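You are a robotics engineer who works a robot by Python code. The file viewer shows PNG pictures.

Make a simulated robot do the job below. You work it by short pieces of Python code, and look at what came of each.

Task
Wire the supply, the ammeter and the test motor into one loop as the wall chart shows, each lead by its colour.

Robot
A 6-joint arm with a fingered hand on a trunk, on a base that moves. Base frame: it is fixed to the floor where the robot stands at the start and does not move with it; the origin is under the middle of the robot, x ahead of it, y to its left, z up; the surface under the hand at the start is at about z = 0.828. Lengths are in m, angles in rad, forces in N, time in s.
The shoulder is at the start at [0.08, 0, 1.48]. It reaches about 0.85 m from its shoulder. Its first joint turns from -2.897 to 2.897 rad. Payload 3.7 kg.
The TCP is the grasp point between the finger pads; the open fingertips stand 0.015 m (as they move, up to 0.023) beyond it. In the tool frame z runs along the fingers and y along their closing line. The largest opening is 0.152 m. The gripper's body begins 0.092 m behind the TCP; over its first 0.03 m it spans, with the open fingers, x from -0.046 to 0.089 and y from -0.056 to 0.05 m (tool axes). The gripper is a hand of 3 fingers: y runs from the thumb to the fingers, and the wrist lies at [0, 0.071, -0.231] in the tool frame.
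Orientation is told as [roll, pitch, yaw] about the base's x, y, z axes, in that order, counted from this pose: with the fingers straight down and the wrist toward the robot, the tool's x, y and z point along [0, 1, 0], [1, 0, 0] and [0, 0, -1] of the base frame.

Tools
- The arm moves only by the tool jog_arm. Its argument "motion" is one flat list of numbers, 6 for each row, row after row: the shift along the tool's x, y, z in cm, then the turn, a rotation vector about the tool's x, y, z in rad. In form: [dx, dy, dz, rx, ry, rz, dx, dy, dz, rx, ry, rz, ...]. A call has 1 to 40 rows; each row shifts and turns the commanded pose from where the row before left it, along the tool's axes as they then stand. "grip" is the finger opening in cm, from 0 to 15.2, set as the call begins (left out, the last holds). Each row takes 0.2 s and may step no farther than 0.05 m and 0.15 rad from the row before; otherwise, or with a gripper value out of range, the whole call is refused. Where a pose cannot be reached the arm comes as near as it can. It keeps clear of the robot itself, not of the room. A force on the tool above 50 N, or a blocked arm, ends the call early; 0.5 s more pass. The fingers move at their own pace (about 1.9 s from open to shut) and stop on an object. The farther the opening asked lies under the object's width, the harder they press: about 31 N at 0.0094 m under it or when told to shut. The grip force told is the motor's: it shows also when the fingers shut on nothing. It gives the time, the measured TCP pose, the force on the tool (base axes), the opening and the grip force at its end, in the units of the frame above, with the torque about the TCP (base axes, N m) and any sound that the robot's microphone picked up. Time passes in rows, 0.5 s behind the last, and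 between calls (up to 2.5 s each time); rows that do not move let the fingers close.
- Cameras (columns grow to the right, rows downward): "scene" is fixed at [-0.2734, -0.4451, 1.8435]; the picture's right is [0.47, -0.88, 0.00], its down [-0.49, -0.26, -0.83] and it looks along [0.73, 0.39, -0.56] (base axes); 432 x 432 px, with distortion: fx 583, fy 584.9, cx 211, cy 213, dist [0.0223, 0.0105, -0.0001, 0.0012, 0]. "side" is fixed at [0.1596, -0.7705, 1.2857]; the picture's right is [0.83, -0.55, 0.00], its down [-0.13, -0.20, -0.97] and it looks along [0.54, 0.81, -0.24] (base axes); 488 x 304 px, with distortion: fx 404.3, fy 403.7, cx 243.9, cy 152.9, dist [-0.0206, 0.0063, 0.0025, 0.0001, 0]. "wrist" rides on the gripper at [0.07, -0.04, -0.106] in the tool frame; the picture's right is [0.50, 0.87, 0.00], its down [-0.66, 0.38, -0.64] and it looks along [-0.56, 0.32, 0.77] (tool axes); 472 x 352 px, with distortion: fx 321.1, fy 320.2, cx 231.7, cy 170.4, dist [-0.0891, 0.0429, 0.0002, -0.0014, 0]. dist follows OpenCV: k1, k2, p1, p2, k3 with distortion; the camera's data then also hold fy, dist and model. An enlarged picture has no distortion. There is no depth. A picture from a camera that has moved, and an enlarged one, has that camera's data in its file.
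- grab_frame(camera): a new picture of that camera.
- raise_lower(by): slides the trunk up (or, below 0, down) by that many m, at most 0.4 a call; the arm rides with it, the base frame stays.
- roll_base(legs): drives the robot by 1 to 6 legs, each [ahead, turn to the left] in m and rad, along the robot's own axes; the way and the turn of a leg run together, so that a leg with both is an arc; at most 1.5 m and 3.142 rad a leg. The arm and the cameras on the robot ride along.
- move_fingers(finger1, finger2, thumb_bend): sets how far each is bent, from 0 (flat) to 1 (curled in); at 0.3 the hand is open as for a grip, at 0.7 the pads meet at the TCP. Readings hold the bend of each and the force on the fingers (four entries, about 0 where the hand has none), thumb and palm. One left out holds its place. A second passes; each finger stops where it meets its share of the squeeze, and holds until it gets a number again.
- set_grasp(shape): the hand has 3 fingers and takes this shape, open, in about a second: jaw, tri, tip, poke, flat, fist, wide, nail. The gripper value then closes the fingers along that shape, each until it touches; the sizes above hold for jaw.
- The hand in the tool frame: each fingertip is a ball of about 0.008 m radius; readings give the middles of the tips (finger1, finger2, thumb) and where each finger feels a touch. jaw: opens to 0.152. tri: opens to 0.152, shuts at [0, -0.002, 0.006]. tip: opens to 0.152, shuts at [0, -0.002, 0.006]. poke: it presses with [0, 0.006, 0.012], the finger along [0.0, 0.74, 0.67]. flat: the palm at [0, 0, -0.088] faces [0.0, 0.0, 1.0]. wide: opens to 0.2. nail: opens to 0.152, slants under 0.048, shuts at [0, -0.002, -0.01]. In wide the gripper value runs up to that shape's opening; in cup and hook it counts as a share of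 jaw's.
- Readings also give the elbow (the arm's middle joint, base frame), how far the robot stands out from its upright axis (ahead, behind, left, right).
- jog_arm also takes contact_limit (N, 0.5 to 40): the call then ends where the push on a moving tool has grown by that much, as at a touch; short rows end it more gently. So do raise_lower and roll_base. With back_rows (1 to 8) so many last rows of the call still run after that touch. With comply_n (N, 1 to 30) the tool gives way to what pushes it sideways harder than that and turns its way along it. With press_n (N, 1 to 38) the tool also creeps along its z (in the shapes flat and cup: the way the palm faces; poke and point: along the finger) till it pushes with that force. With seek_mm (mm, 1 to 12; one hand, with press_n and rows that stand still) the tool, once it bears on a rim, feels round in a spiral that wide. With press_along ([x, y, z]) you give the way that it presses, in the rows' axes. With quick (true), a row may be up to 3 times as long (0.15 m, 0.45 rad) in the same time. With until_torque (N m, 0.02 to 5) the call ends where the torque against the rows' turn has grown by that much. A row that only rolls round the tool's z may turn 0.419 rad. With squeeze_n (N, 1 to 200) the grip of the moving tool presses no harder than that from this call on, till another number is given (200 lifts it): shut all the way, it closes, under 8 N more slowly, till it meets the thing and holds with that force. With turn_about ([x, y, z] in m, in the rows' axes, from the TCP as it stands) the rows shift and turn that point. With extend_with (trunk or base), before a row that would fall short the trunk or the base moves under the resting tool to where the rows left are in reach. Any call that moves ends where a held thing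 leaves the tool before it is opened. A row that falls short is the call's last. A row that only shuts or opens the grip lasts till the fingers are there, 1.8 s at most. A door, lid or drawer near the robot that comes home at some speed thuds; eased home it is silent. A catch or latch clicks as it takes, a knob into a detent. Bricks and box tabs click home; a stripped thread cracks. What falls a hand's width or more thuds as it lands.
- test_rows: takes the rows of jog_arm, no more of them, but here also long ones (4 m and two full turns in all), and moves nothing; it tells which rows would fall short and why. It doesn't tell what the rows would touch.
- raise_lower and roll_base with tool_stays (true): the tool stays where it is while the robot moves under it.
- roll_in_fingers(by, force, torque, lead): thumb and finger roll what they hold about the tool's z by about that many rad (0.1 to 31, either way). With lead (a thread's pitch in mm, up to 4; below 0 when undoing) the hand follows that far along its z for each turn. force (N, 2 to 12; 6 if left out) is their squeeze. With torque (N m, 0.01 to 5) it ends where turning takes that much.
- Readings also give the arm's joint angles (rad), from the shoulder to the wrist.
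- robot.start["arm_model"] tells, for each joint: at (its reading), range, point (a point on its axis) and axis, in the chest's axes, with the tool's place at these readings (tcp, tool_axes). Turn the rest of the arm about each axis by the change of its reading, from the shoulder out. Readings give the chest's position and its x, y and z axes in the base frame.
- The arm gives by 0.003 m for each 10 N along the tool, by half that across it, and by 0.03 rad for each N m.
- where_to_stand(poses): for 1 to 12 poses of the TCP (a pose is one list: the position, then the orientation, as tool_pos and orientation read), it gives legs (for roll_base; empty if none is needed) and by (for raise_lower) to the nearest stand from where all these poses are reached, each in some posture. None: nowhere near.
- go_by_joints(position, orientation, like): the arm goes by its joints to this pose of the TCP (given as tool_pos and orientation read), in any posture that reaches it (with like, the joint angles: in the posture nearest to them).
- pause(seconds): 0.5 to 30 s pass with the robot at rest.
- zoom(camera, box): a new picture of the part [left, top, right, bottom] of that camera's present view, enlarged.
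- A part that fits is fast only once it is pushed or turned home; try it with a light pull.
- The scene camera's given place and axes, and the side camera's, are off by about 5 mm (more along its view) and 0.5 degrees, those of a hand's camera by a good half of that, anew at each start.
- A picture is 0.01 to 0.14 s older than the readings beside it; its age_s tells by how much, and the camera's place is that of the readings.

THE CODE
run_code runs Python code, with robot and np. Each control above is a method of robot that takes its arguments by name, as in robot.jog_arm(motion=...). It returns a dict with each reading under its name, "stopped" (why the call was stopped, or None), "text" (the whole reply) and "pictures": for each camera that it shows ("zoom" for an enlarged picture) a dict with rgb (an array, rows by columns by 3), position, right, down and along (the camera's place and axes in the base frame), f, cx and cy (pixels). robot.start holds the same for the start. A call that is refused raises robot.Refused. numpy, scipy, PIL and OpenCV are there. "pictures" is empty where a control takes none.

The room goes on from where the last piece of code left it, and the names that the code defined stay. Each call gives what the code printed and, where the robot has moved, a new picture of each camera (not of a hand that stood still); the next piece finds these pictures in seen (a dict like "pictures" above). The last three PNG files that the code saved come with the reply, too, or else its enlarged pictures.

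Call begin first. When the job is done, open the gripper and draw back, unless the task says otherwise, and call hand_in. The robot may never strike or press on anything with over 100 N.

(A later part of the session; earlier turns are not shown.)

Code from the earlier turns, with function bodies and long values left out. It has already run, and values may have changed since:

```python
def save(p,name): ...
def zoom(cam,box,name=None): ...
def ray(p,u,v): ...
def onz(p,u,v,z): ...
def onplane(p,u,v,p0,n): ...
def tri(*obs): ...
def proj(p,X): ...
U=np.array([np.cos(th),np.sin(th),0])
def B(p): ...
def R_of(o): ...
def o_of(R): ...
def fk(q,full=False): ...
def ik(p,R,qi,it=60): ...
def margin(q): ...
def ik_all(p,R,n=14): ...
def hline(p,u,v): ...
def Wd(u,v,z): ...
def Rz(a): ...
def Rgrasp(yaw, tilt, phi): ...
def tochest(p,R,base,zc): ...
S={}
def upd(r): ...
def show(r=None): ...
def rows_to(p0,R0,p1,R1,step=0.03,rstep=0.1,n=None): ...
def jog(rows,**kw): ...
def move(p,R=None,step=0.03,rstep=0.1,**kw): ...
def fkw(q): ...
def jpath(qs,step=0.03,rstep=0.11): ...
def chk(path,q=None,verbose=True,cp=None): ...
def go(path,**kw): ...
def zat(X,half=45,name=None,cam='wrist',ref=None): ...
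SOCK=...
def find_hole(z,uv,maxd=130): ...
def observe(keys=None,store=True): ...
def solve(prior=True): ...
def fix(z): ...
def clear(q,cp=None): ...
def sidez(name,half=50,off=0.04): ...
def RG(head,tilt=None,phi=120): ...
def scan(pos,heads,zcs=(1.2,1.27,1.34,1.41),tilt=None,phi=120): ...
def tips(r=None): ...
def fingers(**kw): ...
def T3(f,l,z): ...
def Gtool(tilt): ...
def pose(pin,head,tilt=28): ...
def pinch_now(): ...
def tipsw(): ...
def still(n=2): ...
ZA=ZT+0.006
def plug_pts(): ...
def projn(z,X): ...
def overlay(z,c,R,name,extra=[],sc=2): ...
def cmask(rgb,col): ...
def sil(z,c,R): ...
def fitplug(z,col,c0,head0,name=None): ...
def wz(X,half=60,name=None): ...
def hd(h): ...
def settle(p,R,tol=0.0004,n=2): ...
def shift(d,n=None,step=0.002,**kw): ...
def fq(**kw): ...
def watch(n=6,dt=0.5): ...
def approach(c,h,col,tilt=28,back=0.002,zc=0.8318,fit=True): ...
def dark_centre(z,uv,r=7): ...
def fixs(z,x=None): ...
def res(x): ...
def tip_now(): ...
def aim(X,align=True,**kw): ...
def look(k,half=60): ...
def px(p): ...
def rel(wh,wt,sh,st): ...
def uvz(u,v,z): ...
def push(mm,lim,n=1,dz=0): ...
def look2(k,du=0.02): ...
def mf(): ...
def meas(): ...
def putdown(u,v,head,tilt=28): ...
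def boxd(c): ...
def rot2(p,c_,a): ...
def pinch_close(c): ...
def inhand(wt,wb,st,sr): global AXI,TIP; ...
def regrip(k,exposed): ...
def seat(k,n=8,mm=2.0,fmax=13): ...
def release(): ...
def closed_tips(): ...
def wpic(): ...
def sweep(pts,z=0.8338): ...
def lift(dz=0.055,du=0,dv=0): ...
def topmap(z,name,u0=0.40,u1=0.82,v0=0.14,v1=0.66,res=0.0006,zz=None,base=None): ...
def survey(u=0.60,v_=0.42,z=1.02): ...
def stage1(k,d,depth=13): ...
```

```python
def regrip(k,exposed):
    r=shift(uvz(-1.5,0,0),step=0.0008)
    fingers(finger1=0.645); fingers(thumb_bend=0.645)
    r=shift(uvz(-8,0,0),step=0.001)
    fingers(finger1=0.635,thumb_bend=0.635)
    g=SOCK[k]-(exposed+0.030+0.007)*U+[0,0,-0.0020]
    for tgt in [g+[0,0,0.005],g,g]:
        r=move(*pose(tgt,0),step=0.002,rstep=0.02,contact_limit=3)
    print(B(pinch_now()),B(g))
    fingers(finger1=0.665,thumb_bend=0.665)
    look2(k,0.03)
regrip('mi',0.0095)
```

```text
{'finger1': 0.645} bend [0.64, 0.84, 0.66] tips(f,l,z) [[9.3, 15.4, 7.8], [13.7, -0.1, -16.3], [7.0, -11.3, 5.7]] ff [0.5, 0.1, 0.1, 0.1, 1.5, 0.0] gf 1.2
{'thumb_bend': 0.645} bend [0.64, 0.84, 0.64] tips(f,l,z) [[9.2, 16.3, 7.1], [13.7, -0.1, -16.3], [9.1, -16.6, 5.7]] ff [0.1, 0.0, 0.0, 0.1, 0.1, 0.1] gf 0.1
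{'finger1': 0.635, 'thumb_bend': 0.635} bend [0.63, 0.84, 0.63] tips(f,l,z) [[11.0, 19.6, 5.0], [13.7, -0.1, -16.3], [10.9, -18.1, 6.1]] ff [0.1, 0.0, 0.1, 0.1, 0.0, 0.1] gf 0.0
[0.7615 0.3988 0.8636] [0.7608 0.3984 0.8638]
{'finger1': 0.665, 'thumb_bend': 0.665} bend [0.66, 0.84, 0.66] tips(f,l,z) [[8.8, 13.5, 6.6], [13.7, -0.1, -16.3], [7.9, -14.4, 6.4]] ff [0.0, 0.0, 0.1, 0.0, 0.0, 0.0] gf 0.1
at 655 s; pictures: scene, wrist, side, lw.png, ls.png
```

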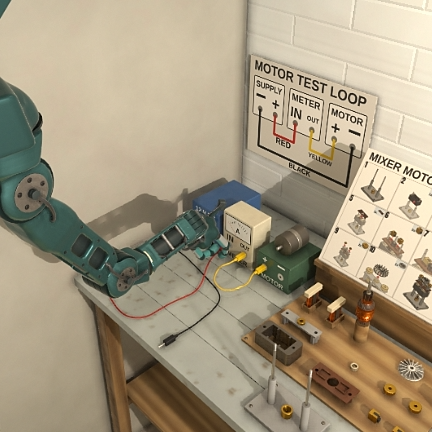

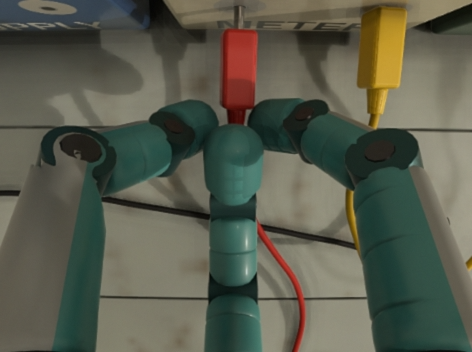

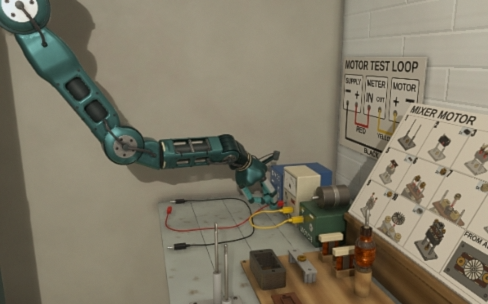

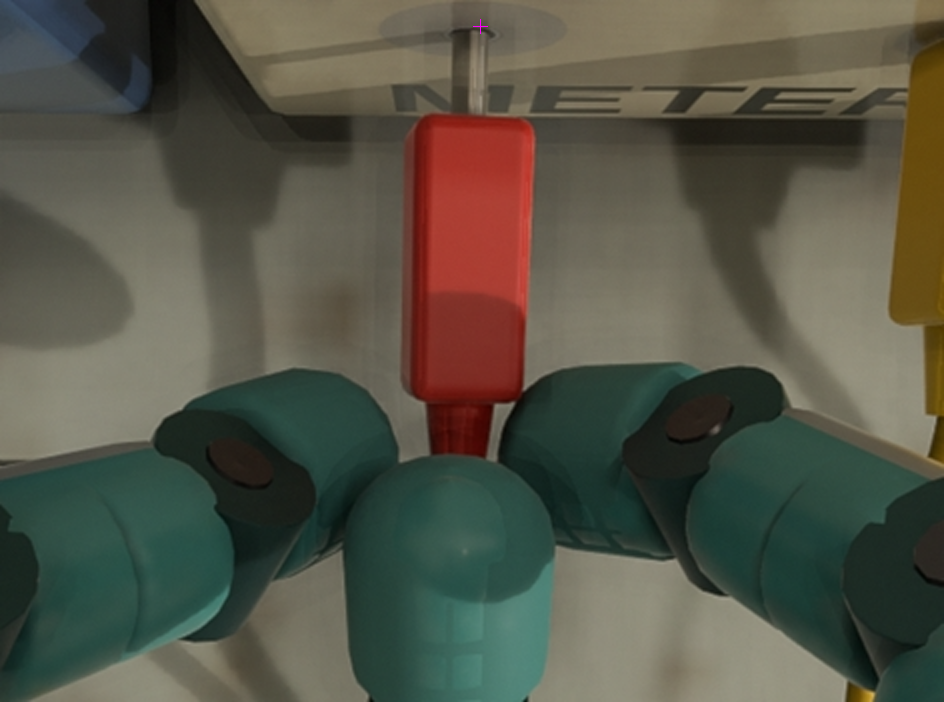

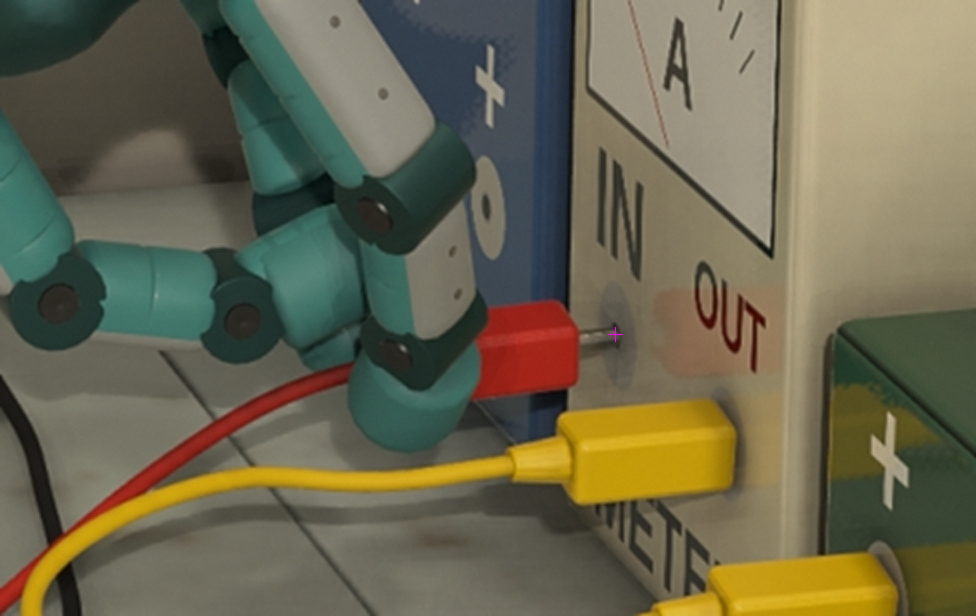

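```python
shift(uvz(0,-1.0,0),step=0.001)
fingers(thumb_bend=0.69); fingers(finger1=0.70); mf()
shift(uvz(0,0,1.0),step=0.0005)
seat('mi',12,2.2,13)
```

```text
{'thumb_bend': 0.69} bend [0.66, 0.84, 0.69] tips(f,l,z) [[8.8, 13.5, 6.6], [13.7, -0.1, -16.3], [4.6, -7.7, 6.6]] ff [0.0, 0.0, 0.0, 0.0, 0.3, 0.1] gf 0.0
{'finger1': 0.7} bend [0.7, 0.84, 0.68] tips(f,l,z) [[3.9, 6.6, 7.9], [13.7, -0.1, -16.3], [5.7, -10.2, 6.0]] ff [6.6, 0.0, 0.0, 0.1, 6.9, 0.1] gf 6.3
pinch [0.7622 0.3978 0.8643] F [ 1.2 -0.3 -0. ] ff [6.9, 0.0, 0.0, 0.0, 7.2, 0.0] [[4.5, 6.6, 5.9], [5.7, -10.2, 6.0]]
pinch [0.7623 0.3991 0.8642] F [ 1.7 -0.2 -0.3] ff [6.6, 0.1, 0.0, 0.1, 6.9, 0.1] [[4.5, 6.6, 5.9], [5.7, -10.2, 6.0]]
pinch [0.7624 0.3978 0.8648] F [-2.7  0.  -0. ] ff [6.6, 0.0, 0.1, 0.0, 6.2, 0.0] [[5.0, 8.9, 7.3], [5.0, -9.0, 6.7]]
pinch [0.7642 0.3988 0.8643] F [-3.   0.2 -0.3] ff [6.4, 0.1, 0.0, 0.1, 6.5, 0.1] [[5.1, 7.9, 6.5], [6.4, -10.4, 6.0]]
pinch [0.7665 0.3985 0.8632] F [-4.5 -0.   0. ] ff [9.1, 0.0, 0.0, 0.1, 8.4, 0.1] [[5.0, 9.7, 7.5], [5.5, -9.1, 5.3]]
pinch [0.7663 0.3973 0.8653] F [-5.5 -1.1  0.8] ff [7.7, 0.1, 0.0, 0.0, 7.7, 0.1] [[4.4, 6.9, 6.2], [6.7, -11.7, 7.1]]
pinch [0.7675 0.3973 0.8635] F [-5.7 -0.2  0. ] ff [6.4, 0.1, 0.0, 0.0, 7.3, 0.0] [[4.0, 8.2, 6.6], [4.2, -8.4, 6.2]]
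pinch [0.7694 0.3979 0.8634] F [-8.3 -0.   0.1] ff [4.3, 0.0, 0.0, 0.0, 9.1, 0.1] [[4.1, 7.8, 4.9], [6.1, -9.8, 6.0]]
pinch [0.7693 0.3988 0.8626] F [-10.4   0.4   0.7] ff [4.9, 0.0, 0.0, 0.0, 10.4, 0.0] [[4.1, 7.8, 4.9], [6.1, -9.8, 6.0]]
pinch [0.7698 0.3989 0.8623] F [-13.5   0.1   0.7] ff [7.0, 0.1, 0.0, 0.0, 11.5, 0.0] [[4.1, 7.8, 4.9], [6.1, -9.8, 6.0]]
at 677 s; pictures: scene, wrist, side, seq.png, lw.png, ls.png
```

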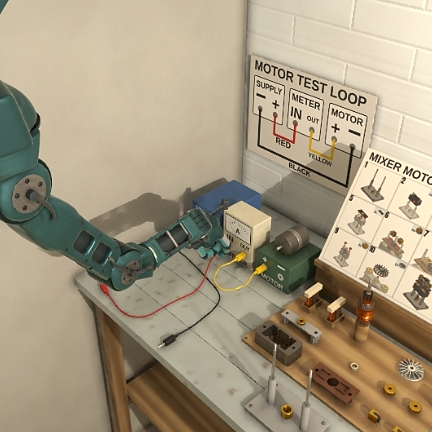

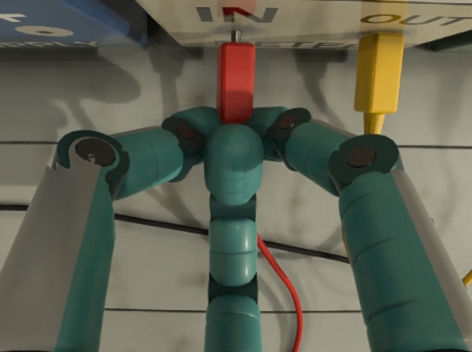

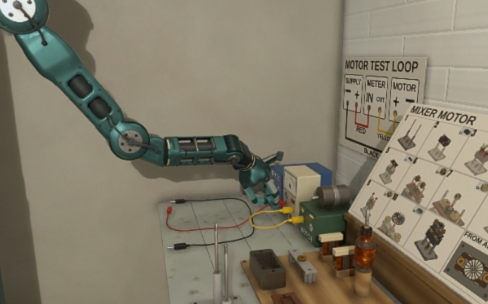

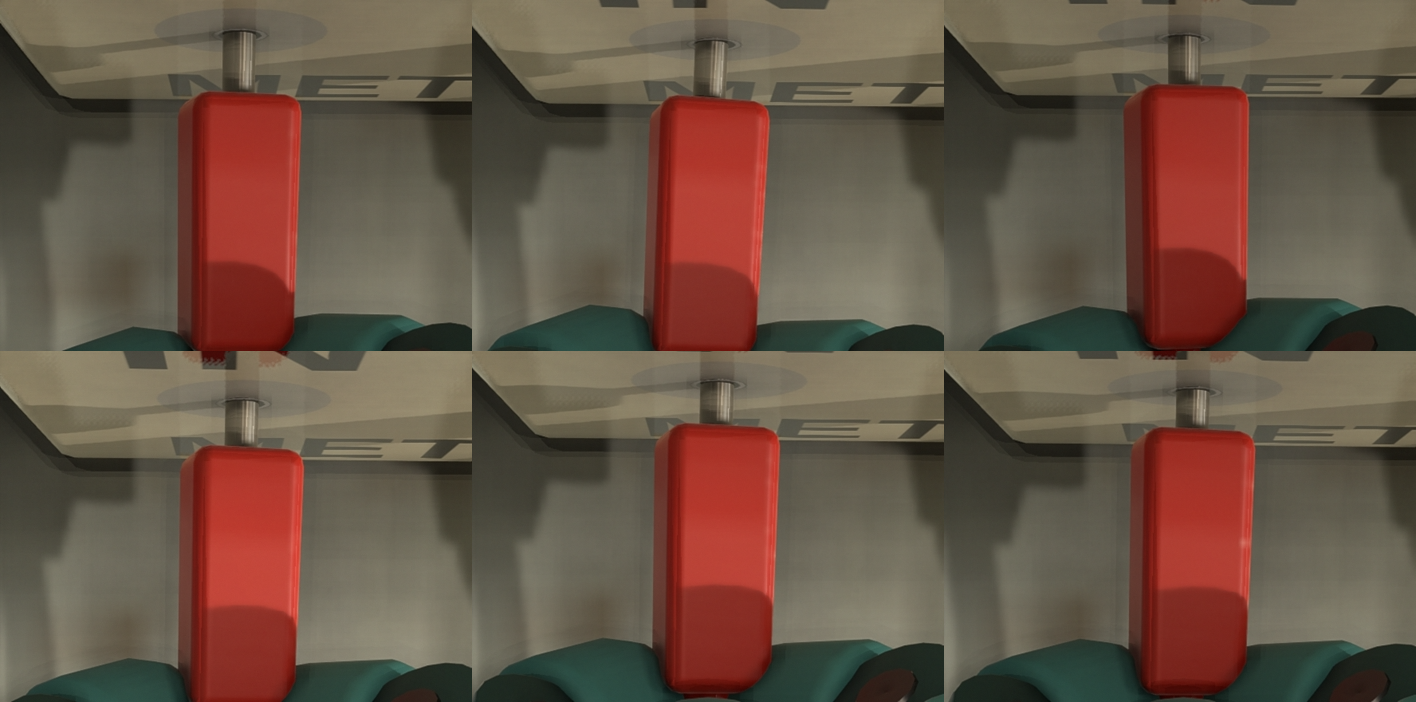

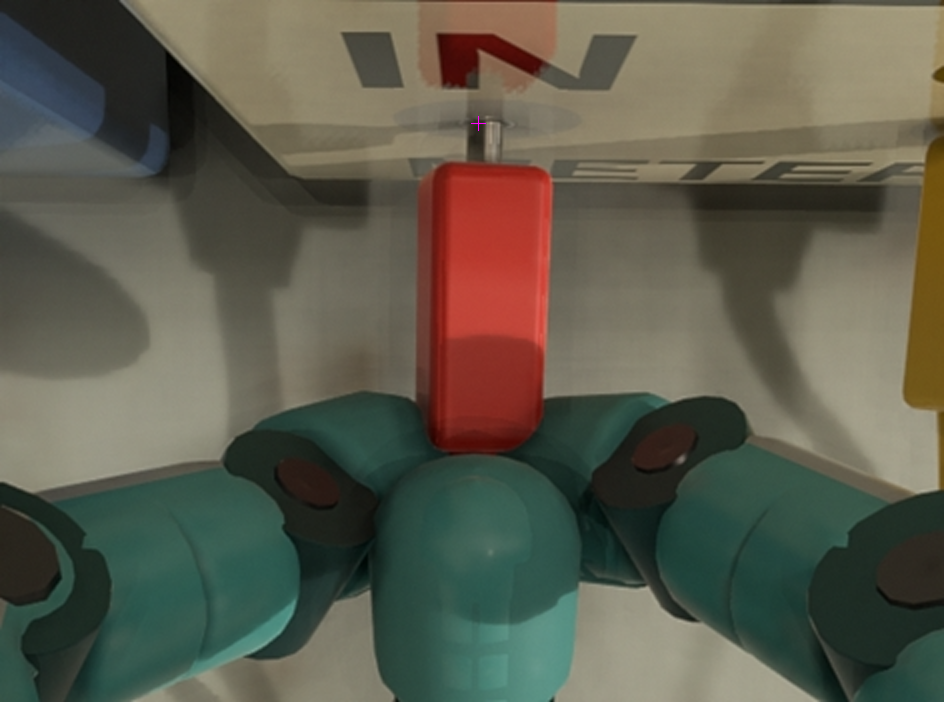

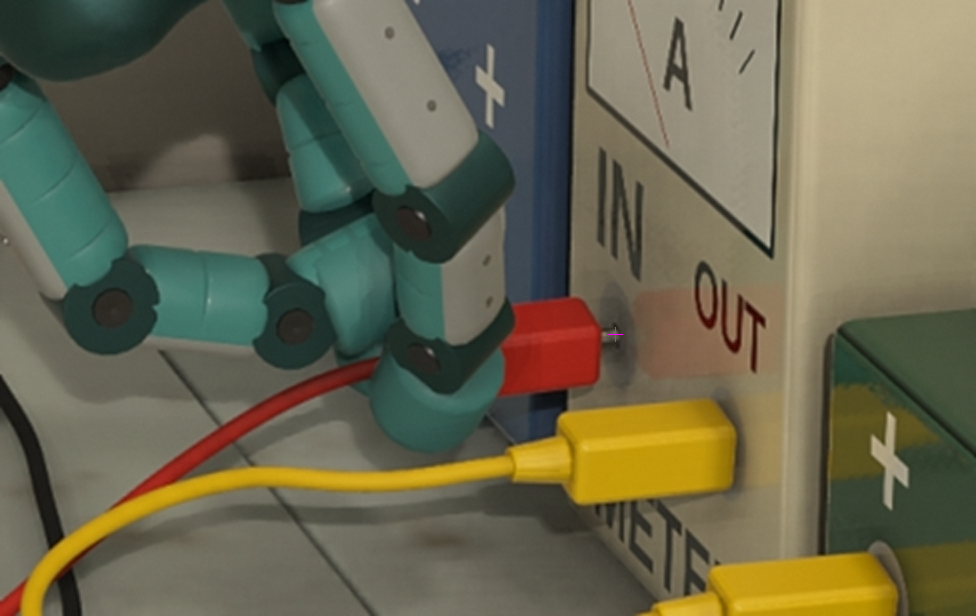

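```python
shift(uvz(0,0,1.2),step=0.0004); mf(); shift(uvz(0,0,1.2),step=0.0004); mf()
seat('mi',6,1.5,15.5)
```

```text
pinch [0.7721 0.3979 0.863 ] F [-13.    0.1   0. ] ff [7.0, 0.0, 0.1, 0.1, 11.3, 0.1] [[4.1, 7.8, 4.9], [6.1, -9.8, 6.0]]
pinch [0.7732 0.3982 0.8634] F [-8.4  0.6 -0.8] ff [5.7, 0.0, 0.0, 0.1, 9.2, 0.0] [[4.1, 7.8, 4.9], [6.1, -9.8, 6.0]]
pinch [0.7732 0.3982 0.8634] F [-8.4  0.4 -1.3] ff [5.8, 0.0, 0.0, 0.0, 9.1, 0.0] [[4.1, 7.8, 4.9], [6.1, -9.8, 6.0]]
pinch [0.775  0.3979 0.8636] F [-9.3  0.4 -0.8] ff [5.9, 0.0, 0.1, 0.0, 9.1, 0.1] [[4.1, 7.8, 4.9], [6.1, -9.8, 6.0]]
pinch [0.7746 0.398  0.8638] F [-12.   -0.6   0.1] ff [7.7, 0.0, 0.0, 0.0, 10.2, 0.1] [[4.1, 7.8, 4.9], [6.1, -9.8, 6.0]]
pinch [0.7745 0.398  0.8638] F [-13.2  -0.1  -0.1] ff [8.2, 0.0, 0.1, 0.0, 10.9, 0.0] [[4.1, 7.8, 4.9], [6.1, -9.8, 6.0]]
pinch [0.7742 0.399  0.8611] F [-14.8   0.5  -0.6] ff [6.9, 0.1, 0.0, 0.1, 10.4, 0.0] [[3.8, 8.2, 4.1], [3.8, -6.1, 5.9]]
pinch [0.7771 0.3975 0.8604] F [-15.8   0.5  -2.1] ff [13.6, 0.0, 0.0, 0.1, 8.6, 0.0] [[2.3, 4.6, 3.3], [4.3, -7.0, -0.7]]
at 692 s; pictures: scene, wrist, side, seq.png, lw.png, ls.png
```

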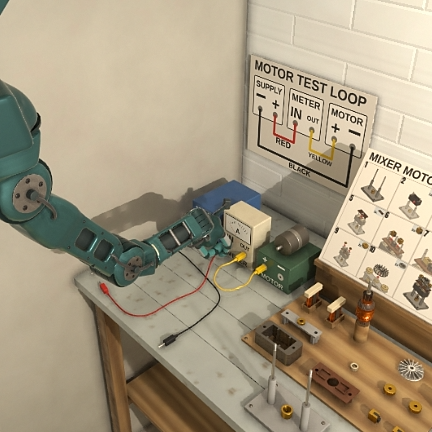

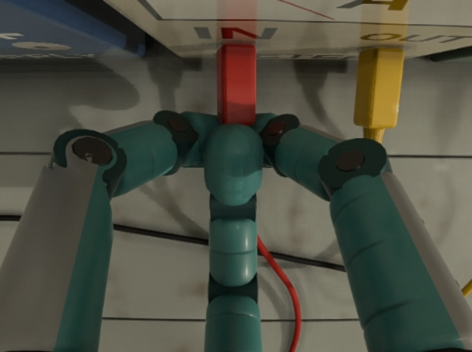

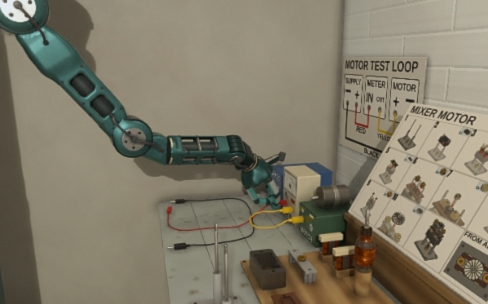

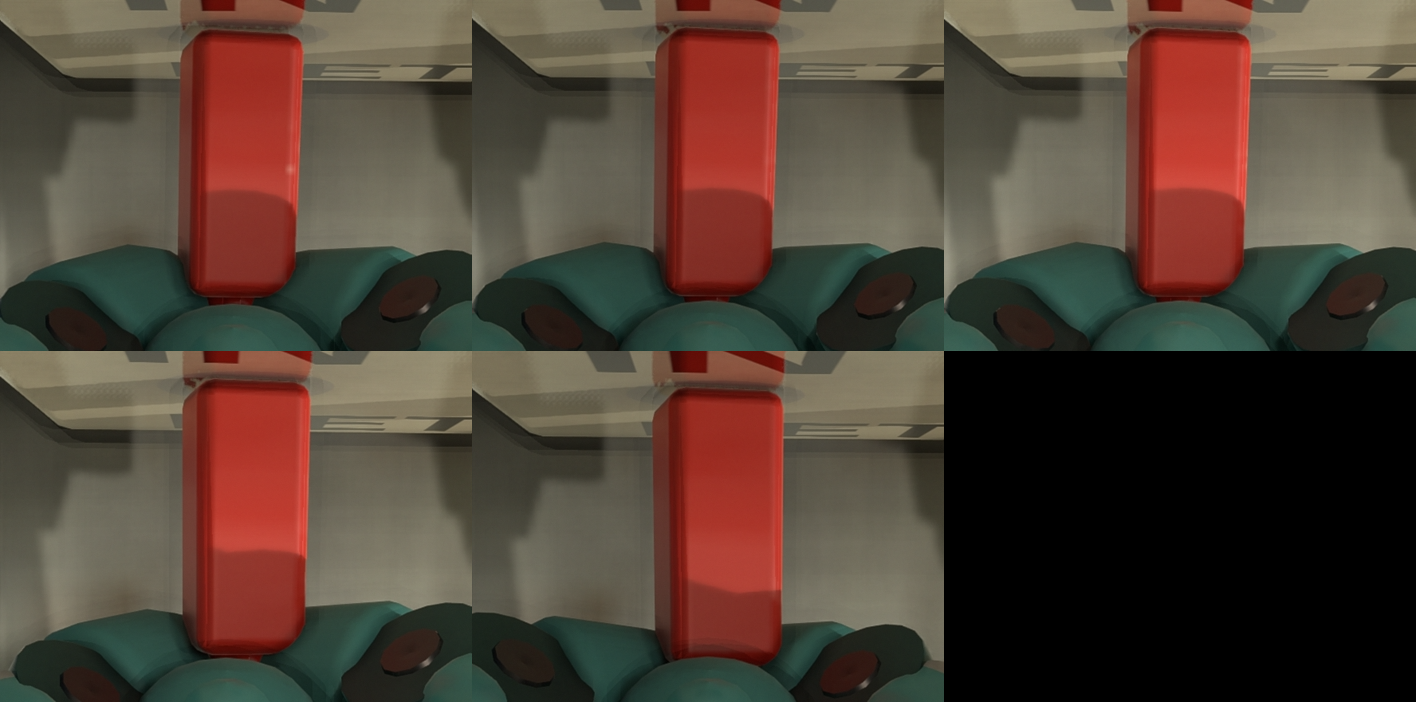

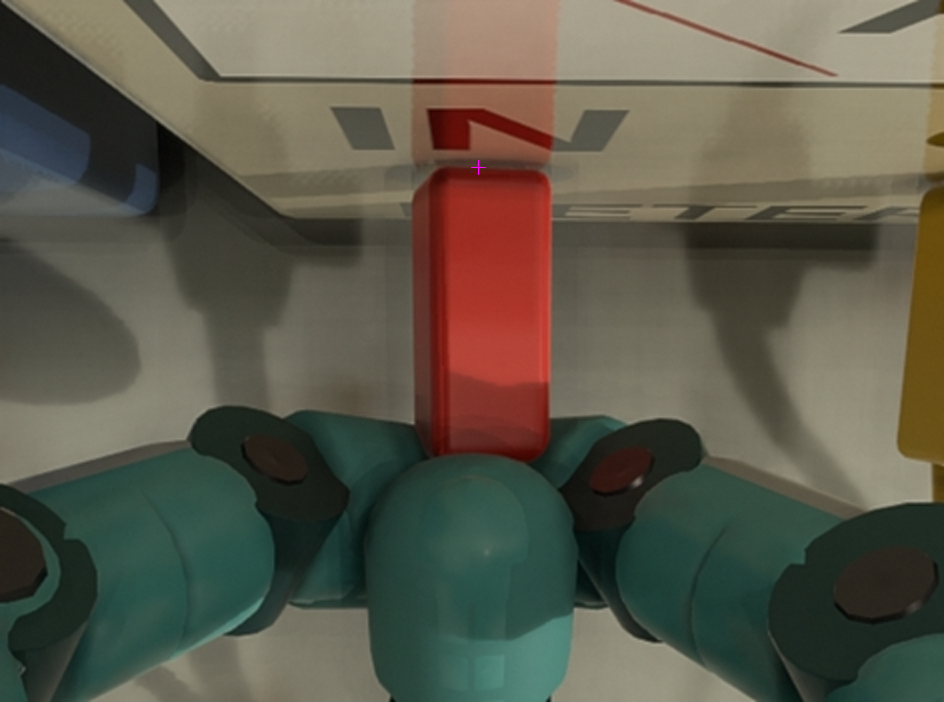

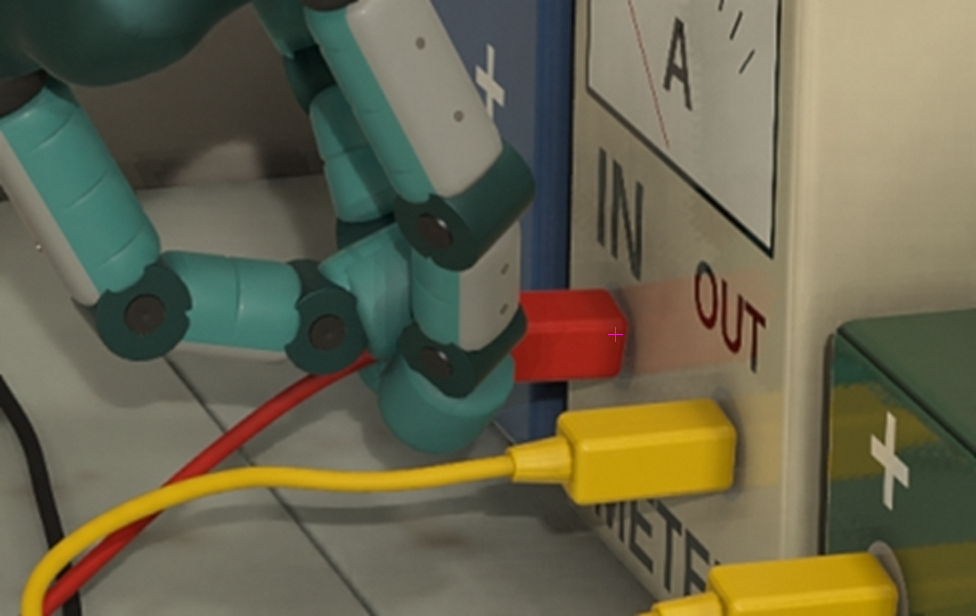

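```python
release()
survey(0.60,0.42,1.02)
zoom('side',[262,180,345,235],'t1')
```

```text
pinch [0.7755 0.3967 0.8601] F [-12.    1.4  -0.1] ff [17.1, 0.0, 0.1, 0.0, 2.9, 0.0] [[3.3, 5.0, 5.7], [4.3, -6.8, -2.0]]
pinch [0.775  0.3985 0.861 ] F [-10.2   0.4  -0. ] ff [10.8, 0.1, 0.1, 0.0, 4.5, 0.0] [[2.4, 5.5, 4.9], [3.7, -5.7, 0.9]]
pinch [0.7722 0.3989 0.8623] F [-10.6   2.4   0.1] ff [12.4, 0.0, 0.1, 0.1, 2.7, 0.0] [[5.3, 9.8, 8.0], [1.2, -1.6, 0.4]]
pinch [0.7748 0.3981 0.8606] F [-4.1  0.8 -0.1] ff [6.5, 0.0, 0.0, 0.0, 2.3, 0.0] [[3.2, 6.5, 3.4], [4.5, -7.3, -1.9]]
pinch [0.7744 0.3975 0.8629] F [-2.1  1.4 -0.1] ff [6.0, 0.0, 0.0, 0.0, 1.9, 0.0] [[4.5, 6.3, 3.9], [4.5, -7.3, -1.9]]
{'finger1': 0.65, 'thumb_bend': 0.65} bend [0.64, 0.84, 0.65] tips(f,l,z) [[9.5, 17.5, 6.1], [13.9, -1.2, -17.3], [4.5, -6.5, -3.8]] ff [0.6, 0.0, 0.1, 0.1, 2.5, 0.0] gf 1.9
STOPPED: stopped in row 3: the held thing left the tool; the commanded pose is now the measured one
{'finger1': 0.62, 'thumb_bend': 0.62} bend [0.62, 0.84, 0.63] tips(f,l,z) [[11.0, 20.5, 6.0], [13.9, -1.2, -17.3], [8.4, -14.5, 1.1]] ff [0.0, 0.0, 0.0, 0.0, 0.0, 0.0] gf 0.1
704.3 [0.62, 0.84, 0.63] [[11.0, 20.5, 6.0], [13.9, -1.2, -17.3], [8.4, -14.5, 1.1]] [0.1, 0.0, 0.0, 0.1, 0.1, 0.0] 0.1 [0.0, 0.14, 0.08]
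uvz [0.7206 0.397  0.9317] o [0.424, 0.239, -2.384] F [-0.1, -0.4, 0.1] mean None grip 0.0206 0.1 q [-0.195, 0.34, 0.0, 1.522, 0.532, -0.983, 2.042]
ok margin 0.33 wall 0.123 cam-box top 0.169 palm sing 1.00 q [-0.42 -0.03  0.    2.24  0.24 -1.05  2.29]
uvz [0.5915 0.4206 1.0197] o [0.628, 0.324, -2.324] F [0.1, 0.1, -0.2] mean None grip 0.0206 0.0 q [-0.417, -0.03, 0.0, 2.241, 0.244, -1.056, 2.283]
at 713 s; pictures: scene, wrist, side, map.png, t1.png
```

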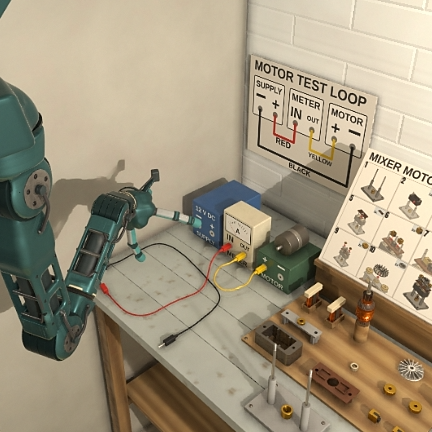

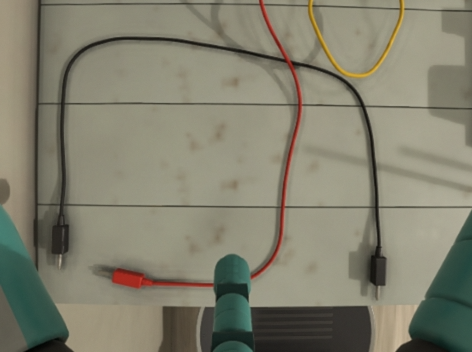

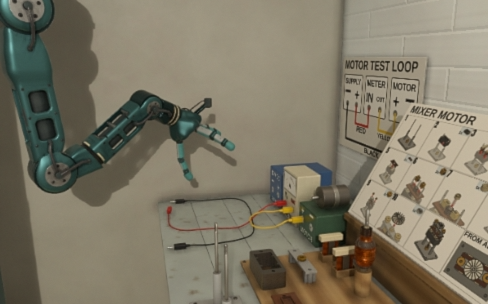

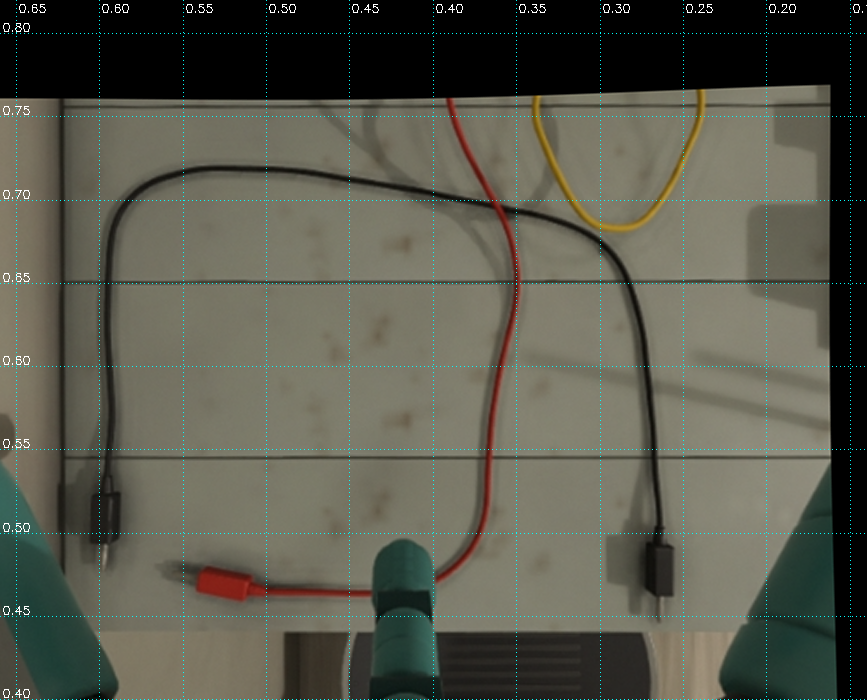

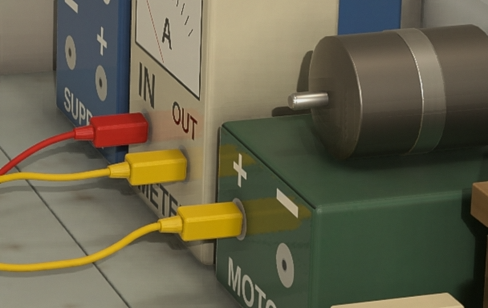

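```python
def best(pos,h,tilt,zc):
    cp=np.r_[S['cp'][:2],zc]; p,R=pose(pos,h,tilt); pc=S['cR'].T@(p-cp); Rc=S['cR'].T@R; out=None
    for q5,q7 in [(0,0),(-0.7,-0.7),(0.7,0.7)]:
        q,ok=ik(pc,Rc,[-np.arctan2(pc[1],pc[0]-0.08),0.6,0,0.7,q5,-1.7,q7])
        if ok and abs(q[4])<2.2: out=q;break
    if out is None: return '-'*20
    w,t=clear(out,cp); return 'm%.2f w%.3f q7%5.1f'%(margin(out),w[0],out[6])
for nm,pos,hs in [('blk2',Wd(0.478,0.266,0.83),[181]),('blk1',Wd(0.52,0.50,0.83),[130,150,170,190,210]),('blk1',Wd(0.53,0.54,0.83),[110,130,150])]:
    for h_ in hs:
        for tilt in [28,18]:
            print(nm,B(pos)[:2],h_,tilt,' | '.join(best(pos,h_,tilt,zc) for zc in [1.33,1.37,1.41,1.44,1.47]))
```

```text
blk2 [0.478 0.266] 181 28 -------------------- | -------------------- | -------------------- | -------------------- | --------------------
blk2 [0.478 0.266] 181 18 -------------------- | -------------------- | -------------------- | -------------------- | m0.16 w0.088 q7 -0.9
blk1 [0.52 0.5 ] 130 28 -------------------- | -------------------- | -------------------- | -------------------- | --------------------
blk1 [0.52 0.5 ] 130 18 -------------------- | -------------------- | -------------------- | -------------------- | --------------------
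blk1 [0.52 0.5 ] 150 28 -------------------- | -------------------- | -------------------- | -------------------- | --------------------
blk1 [0.52 0.5 ] 150 18 -------------------- | -------------------- | -------------------- | -------------------- | --------------------
blk1 [0.52 0.5 ] 170 28 -------------------- | -------------------- | -------------------- | -------------------- | --------------------
blk1 [0.52 0.5 ] 170 18 -------------------- | -------------------- | -------------------- | -------------------- | --------------------
blk1 [0.52 0.5 ] 190 28 -------------------- | -------------------- | -------------------- | -------------------- | --------------------
blk1 [0.52 0.5 ] 190 18 -------------------- | -------------------- | -------------------- | -------------------- | --------------------
blk1 [0.52 0.5 ] 210 28 -------------------- | -------------------- | -------------------- | -------------------- | --------------------
blk1 [0.52 0.5 ] 210 18 -------------------- | -------------------- | -------------------- | -------------------- | --------------------
blk1 [0.53 0.54] 110 28 -------------------- | m0.07 w0.049 q7  0.4 | -------------------- | -------------------- | --------------------
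blk1 [0.53 0.54] 110 18 -------------------- | m0.03 w0.026 q7  0.6 | -------------------- | -------------------- | --------------------
blk1 [0.53 0.54] 130 28 -------------------- | -------------------- | -------------------- | -------------------- | --------------------
blk1 [0.53 0.54] 130 18 -------------------- | -------------------- | -------------------- | -------------------- | --------------------
blk1 [0.53 0.54] 150 28 -------------------- | -------------------- | -------------------- | -------------------- | --------------------
blk1 [0.53 0.54] 150 18 -------------------- | -------------------- | -------------------- | -------------------- | --------------------
at 713 s; pictures: none, as the robot has not moved
```

```python
c=Wd(0.470,0.526,ZA); h=80
robot.move_fingers(finger1=0.56,thumb_bend=0.56,finger2=0.6); upd(robot.pause(seconds=0.5))
print(S['cp']); 
go([pose(Wd(0.52,0.47,0.93),45)])
r=upd(robot.raise_lower(by=0.02,tool_stays=True))
c,h=approach(c,h,'r',zc=0.8312,back=0.003)
pinch_close(c); sidez('t1',45,0.02)
```

```text
[0.1798 0.205  1.3874]
ok margin 0.33 wall 0.122 cam top 0.157 palm sing 1.08 q [-0.24 -0.01  0.    2.    0.94 -1.54  1.58]
uvz [0.512  0.4618 0.9313] o [0.435, 0.238, -1.597] F [0.4, 0.0, -0.4] mean None grip 0.0449 0.0 q [-0.234, -0.021, 0.0, 2.002, 0.949, -1.541, 1.578]
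ok margin 0.12 wall 0.087 cam top 0.115 palm sing 1.55 q [-0.27  0.09  0.    1.64  1.04 -1.88  1.07]
uvz [0.4639 0.4904 0.8889] o [0.432, 0.233, -0.987] F [0.8, 0.6, -0.3] mean None grip 0.0449 0.1 q [-0.269, 0.086, 0.0, 1.648, 1.035, -1.88, 1.068]
plug [0.4725 0.5247 0.828 ] head 78.8 cover 0.97
ok margin 0.20 wall 0.067 cam top 0.073 palm sing 1.73 q [-0.32  0.12  0.    1.44  1.01 -1.73  0.96]
uvz [0.4705 0.5129 0.8478] o [0.434, 0.241, -1.004] F [-0.3, -0.3, 0.3] mean None grip 0.0327 0.0 q [-0.323, 0.127, 0.0, 1.433, 1.012, -1.73, 0.96]
pinch [0.4718 0.5224 0.8312] want [0.472  0.5218 0.8312]
{'finger1': 0.64, 'thumb_bend': 0.64} bend [0.64, 0.84, 0.64] tips(f,l,z) [[9.2, 16.4, 6.6], [12.6, -0.1, -15.7], [9.5, -16.3, 5.5]] ff [0.0, 0.0, 0.0, 0.0, 0.0, 0.0] gf 0.1
[[0.4881 0.5204 0.831 ]
 [0.4706 0.5162 0.8523]
 [0.456  0.5265 0.8322]] [0.4718 0.5224 0.8313]
{'finger1': 0.625, 'thumb_bend': 0.655} bend [0.62, 0.84, 0.65] tips(f,l,z) [[11.0, 20.7, 5.7], [12.6, -0.1, -15.7], [8.7, -15.7, 5.7]] ff [0.0, 0.0, 0.0, 0.0, 0.1, 0.0] gf 0.1
{'thumb_bend': 0.675} bend [0.62, 0.84, 0.67] tips(f,l,z) [[11.0, 20.7, 5.7], [12.6, -0.1, -15.7], [7.4, -12.1, 6.3]] ff [0.0, 0.0, 0.0, 0.1, 0.0, 0.1] gf 0.1
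{'finger1': 0.72} bend [0.67, 0.84, 0.66] tips(f,l,z) [[5.9, 10.2, 8.5], [12.6, -0.1, -15.7], [7.6, -13.8, 5.7]] ff [12.1, 0.0, 0.1, 0.0, 8.8, 0.1] gf 10.2
729.7 [0.67, 0.84, 0.66] [[7.0, 11.7, 8.1], [12.6, -0.1, -15.7], [7.6, -13.8, 5.7]] [12.4, 0.1, 0.0, 0.0, 9.2, 0.0] 10.9 [-0.11, 0.0, 3.31]
730.2 [0.67, 0.84, 0.66] [[7.0, 11.7, 8.1], [12.6, -0.1, -15.7], [7.6, -13.8, 5.7]] [12.5, 0.0, 0.1, 0.1, 9.1, 0.0] 11.2 [-0.02, -0.13, 3.05]
732.7 [0.67, 0.84, 0.66] [[7.0, 11.7, 8.1], [12.6, -0.1, -15.7], [7.6, -13.8, 5.7]] [8.7, 0.0, 0.1, 0.0, 8.9, 0.1] 8.7 [0.25, -0.3, -0.1]
733.2 [0.67, 0.84, 0.66] [[7.0, 11.7, 8.1], [12.6, -0.1, -15.7], [7.6, -13.8, 5.7]] [8.8, 0.1, 0.0, 0.0, 8.8, 0.1] 9.2 [0.01, -0.18, -0.03]
at 733 s; pictures: scene, wrist, side, fit.png, seq.png, t1.png
```

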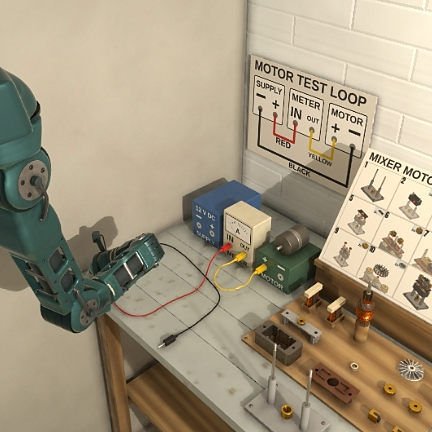

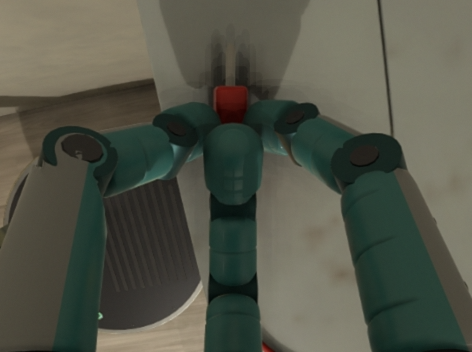

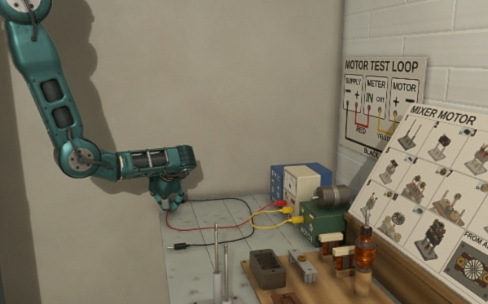

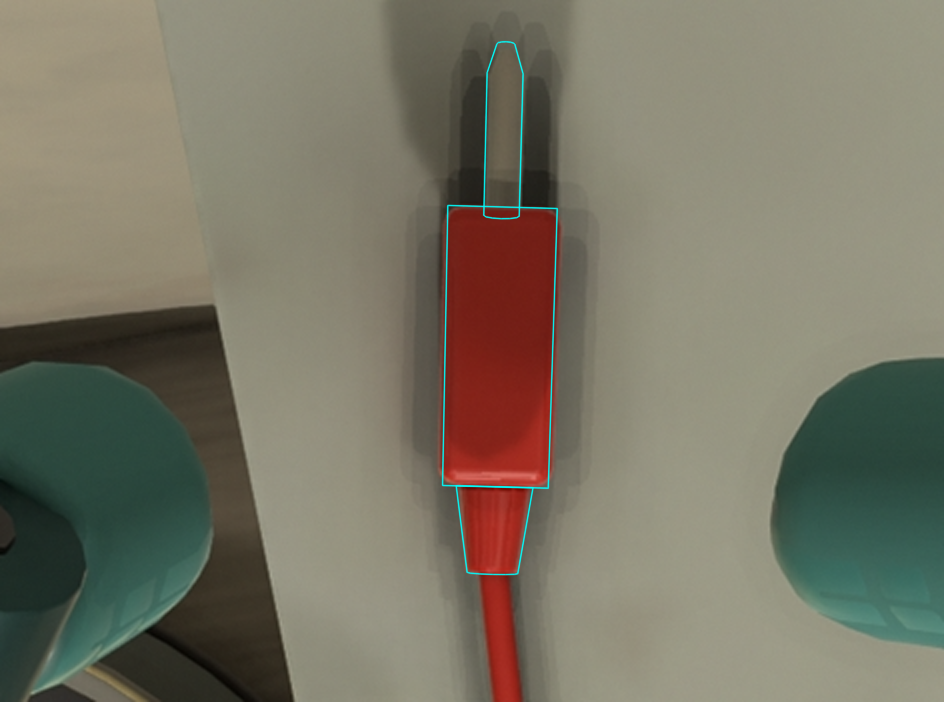

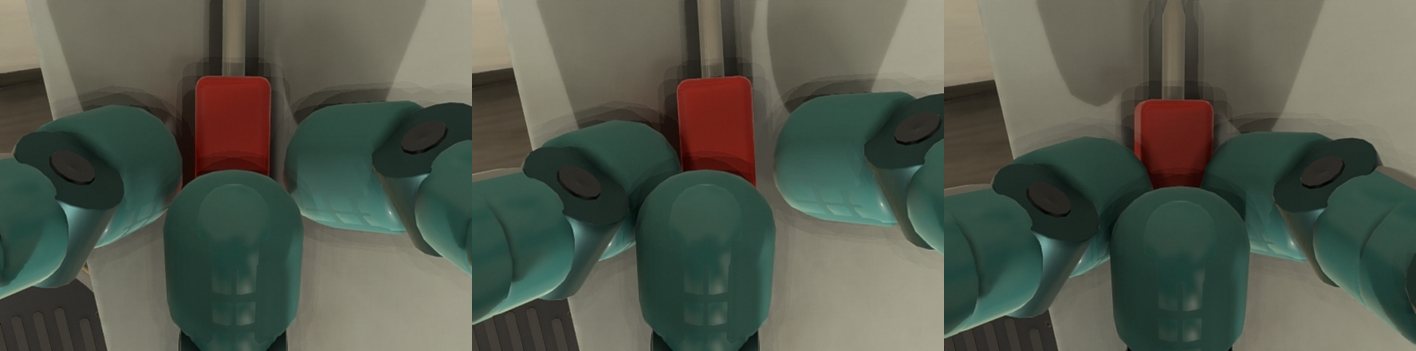

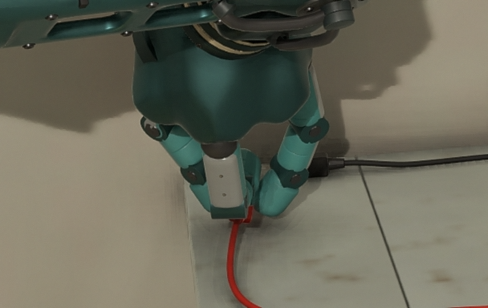

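```python
go([pose(Wd(0.49,0.525,0.86),70),pose(Wd(0.58,0.52,0.865),30)],step=0.008,rstep=0.04)
r=upd(robot.raise_lower(by=-0.05,tool_stays=True))
go([pose(Wd(0.68,0.495,0.87),5),pose(Wd(0.738,0.4723,0.8715),0)],step=0.008,rstep=0.04); watch(1)
meas()
```

```text
ok margin 0.33 wall 0.064 cam top 0.077 palm sing 0.99 q [-0.43  0.09  0.    1.56  0.82 -0.99  1.61]
uvz [0.5705 0.5152 0.8651] o [0.43, 0.239, -1.861] F [0.6, -0.1, -0.4] mean None grip 0.0094 8.6 q [-0.429, 0.087, 0.0, 1.553, 0.827, -0.984, 1.606]
ok margin 0.85 wall 0.064 cam-box top 0.093 palm sing 0.76 q [-0.36  0.42  0.    1.28  0.44 -0.76  2.13]
uvz [0.7283 0.4727 0.8714] o [0.433, 0.236, -2.383] F [-0.1, 0.5, -0.5] mean None grip 0.0093 8.6 q [-0.367, 0.419, 0.0, 1.274, 0.431, -0.75, 2.131]
745.2 [0.66, 0.84, 0.66] [[7.0, 11.7, 8.1], [12.6, -0.1, -15.7], [8.1, -12.8, 5.2]] [8.9, 0.1, 0.0, 0.0, 8.8, 0.0] 8.7 [-0.03, 0.11, -0.28]
at 745 s; pictures: scene, wrist, side, mw.png, ms.png
```

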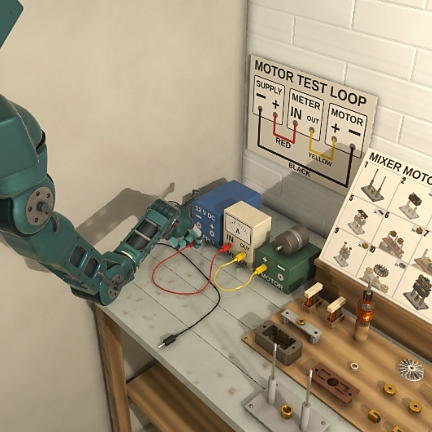

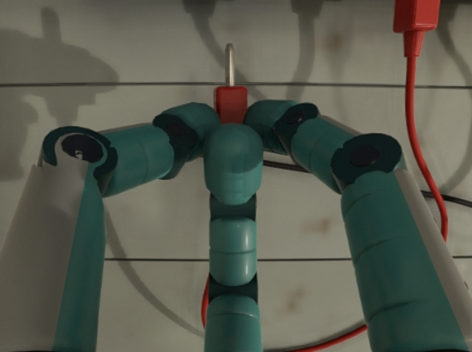

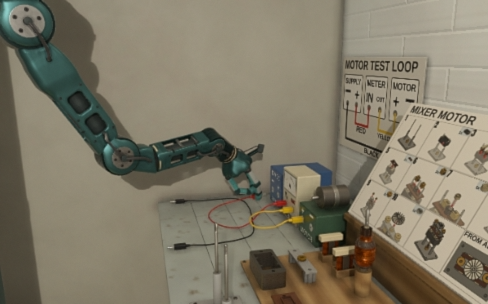

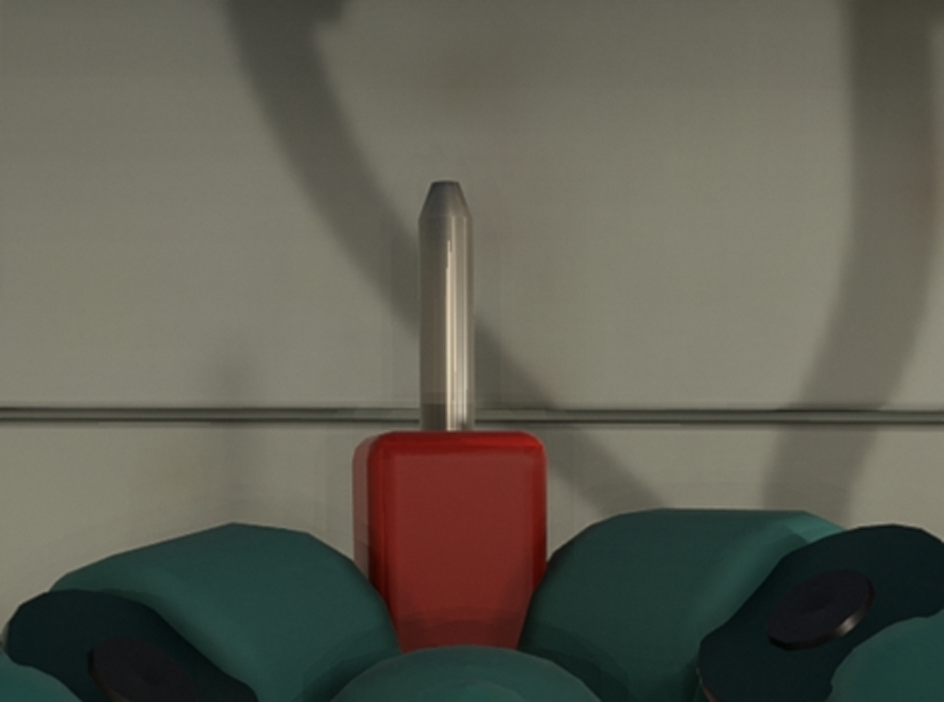

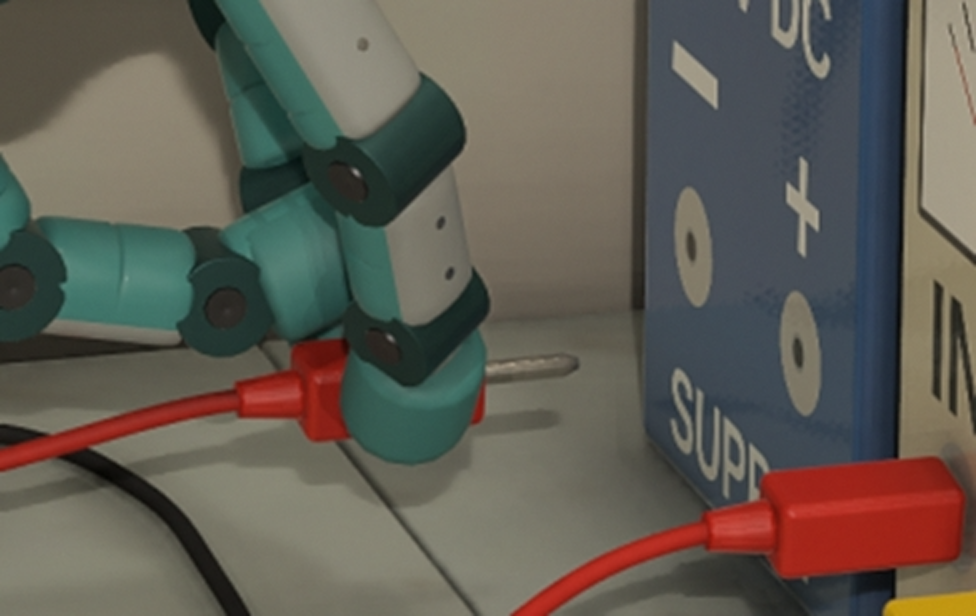

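```python
inhand((445,182),(446,430),(579,363),(238,401))
aim(SOCK['sp']-0.006*U,step=0.003,rstep=0.01,contact_limit=3); show(); print(B(tip_now()))
look('sp')
```

```text
tip [0.7714 0.4753 0.8652] [0.0001 0.0001] pin len 0.0172 total 0.0566 yaw 0.4 pitch 1.6 pinch [0.7382 0.473  0.8705]
uvz [0.7563 0.4699 0.8731] o [0.41, 0.22, -2.389] F [0.5, 0.1, 0.2] mean None grip 0.0093 9.0 q [-0.335, 0.529, 0.0, 1.103, 0.487, -0.731, 2.068]
[0.8    0.4723 0.865 ]
at 748 s; pictures: scene, wrist, side, lw.png, ls.png
```

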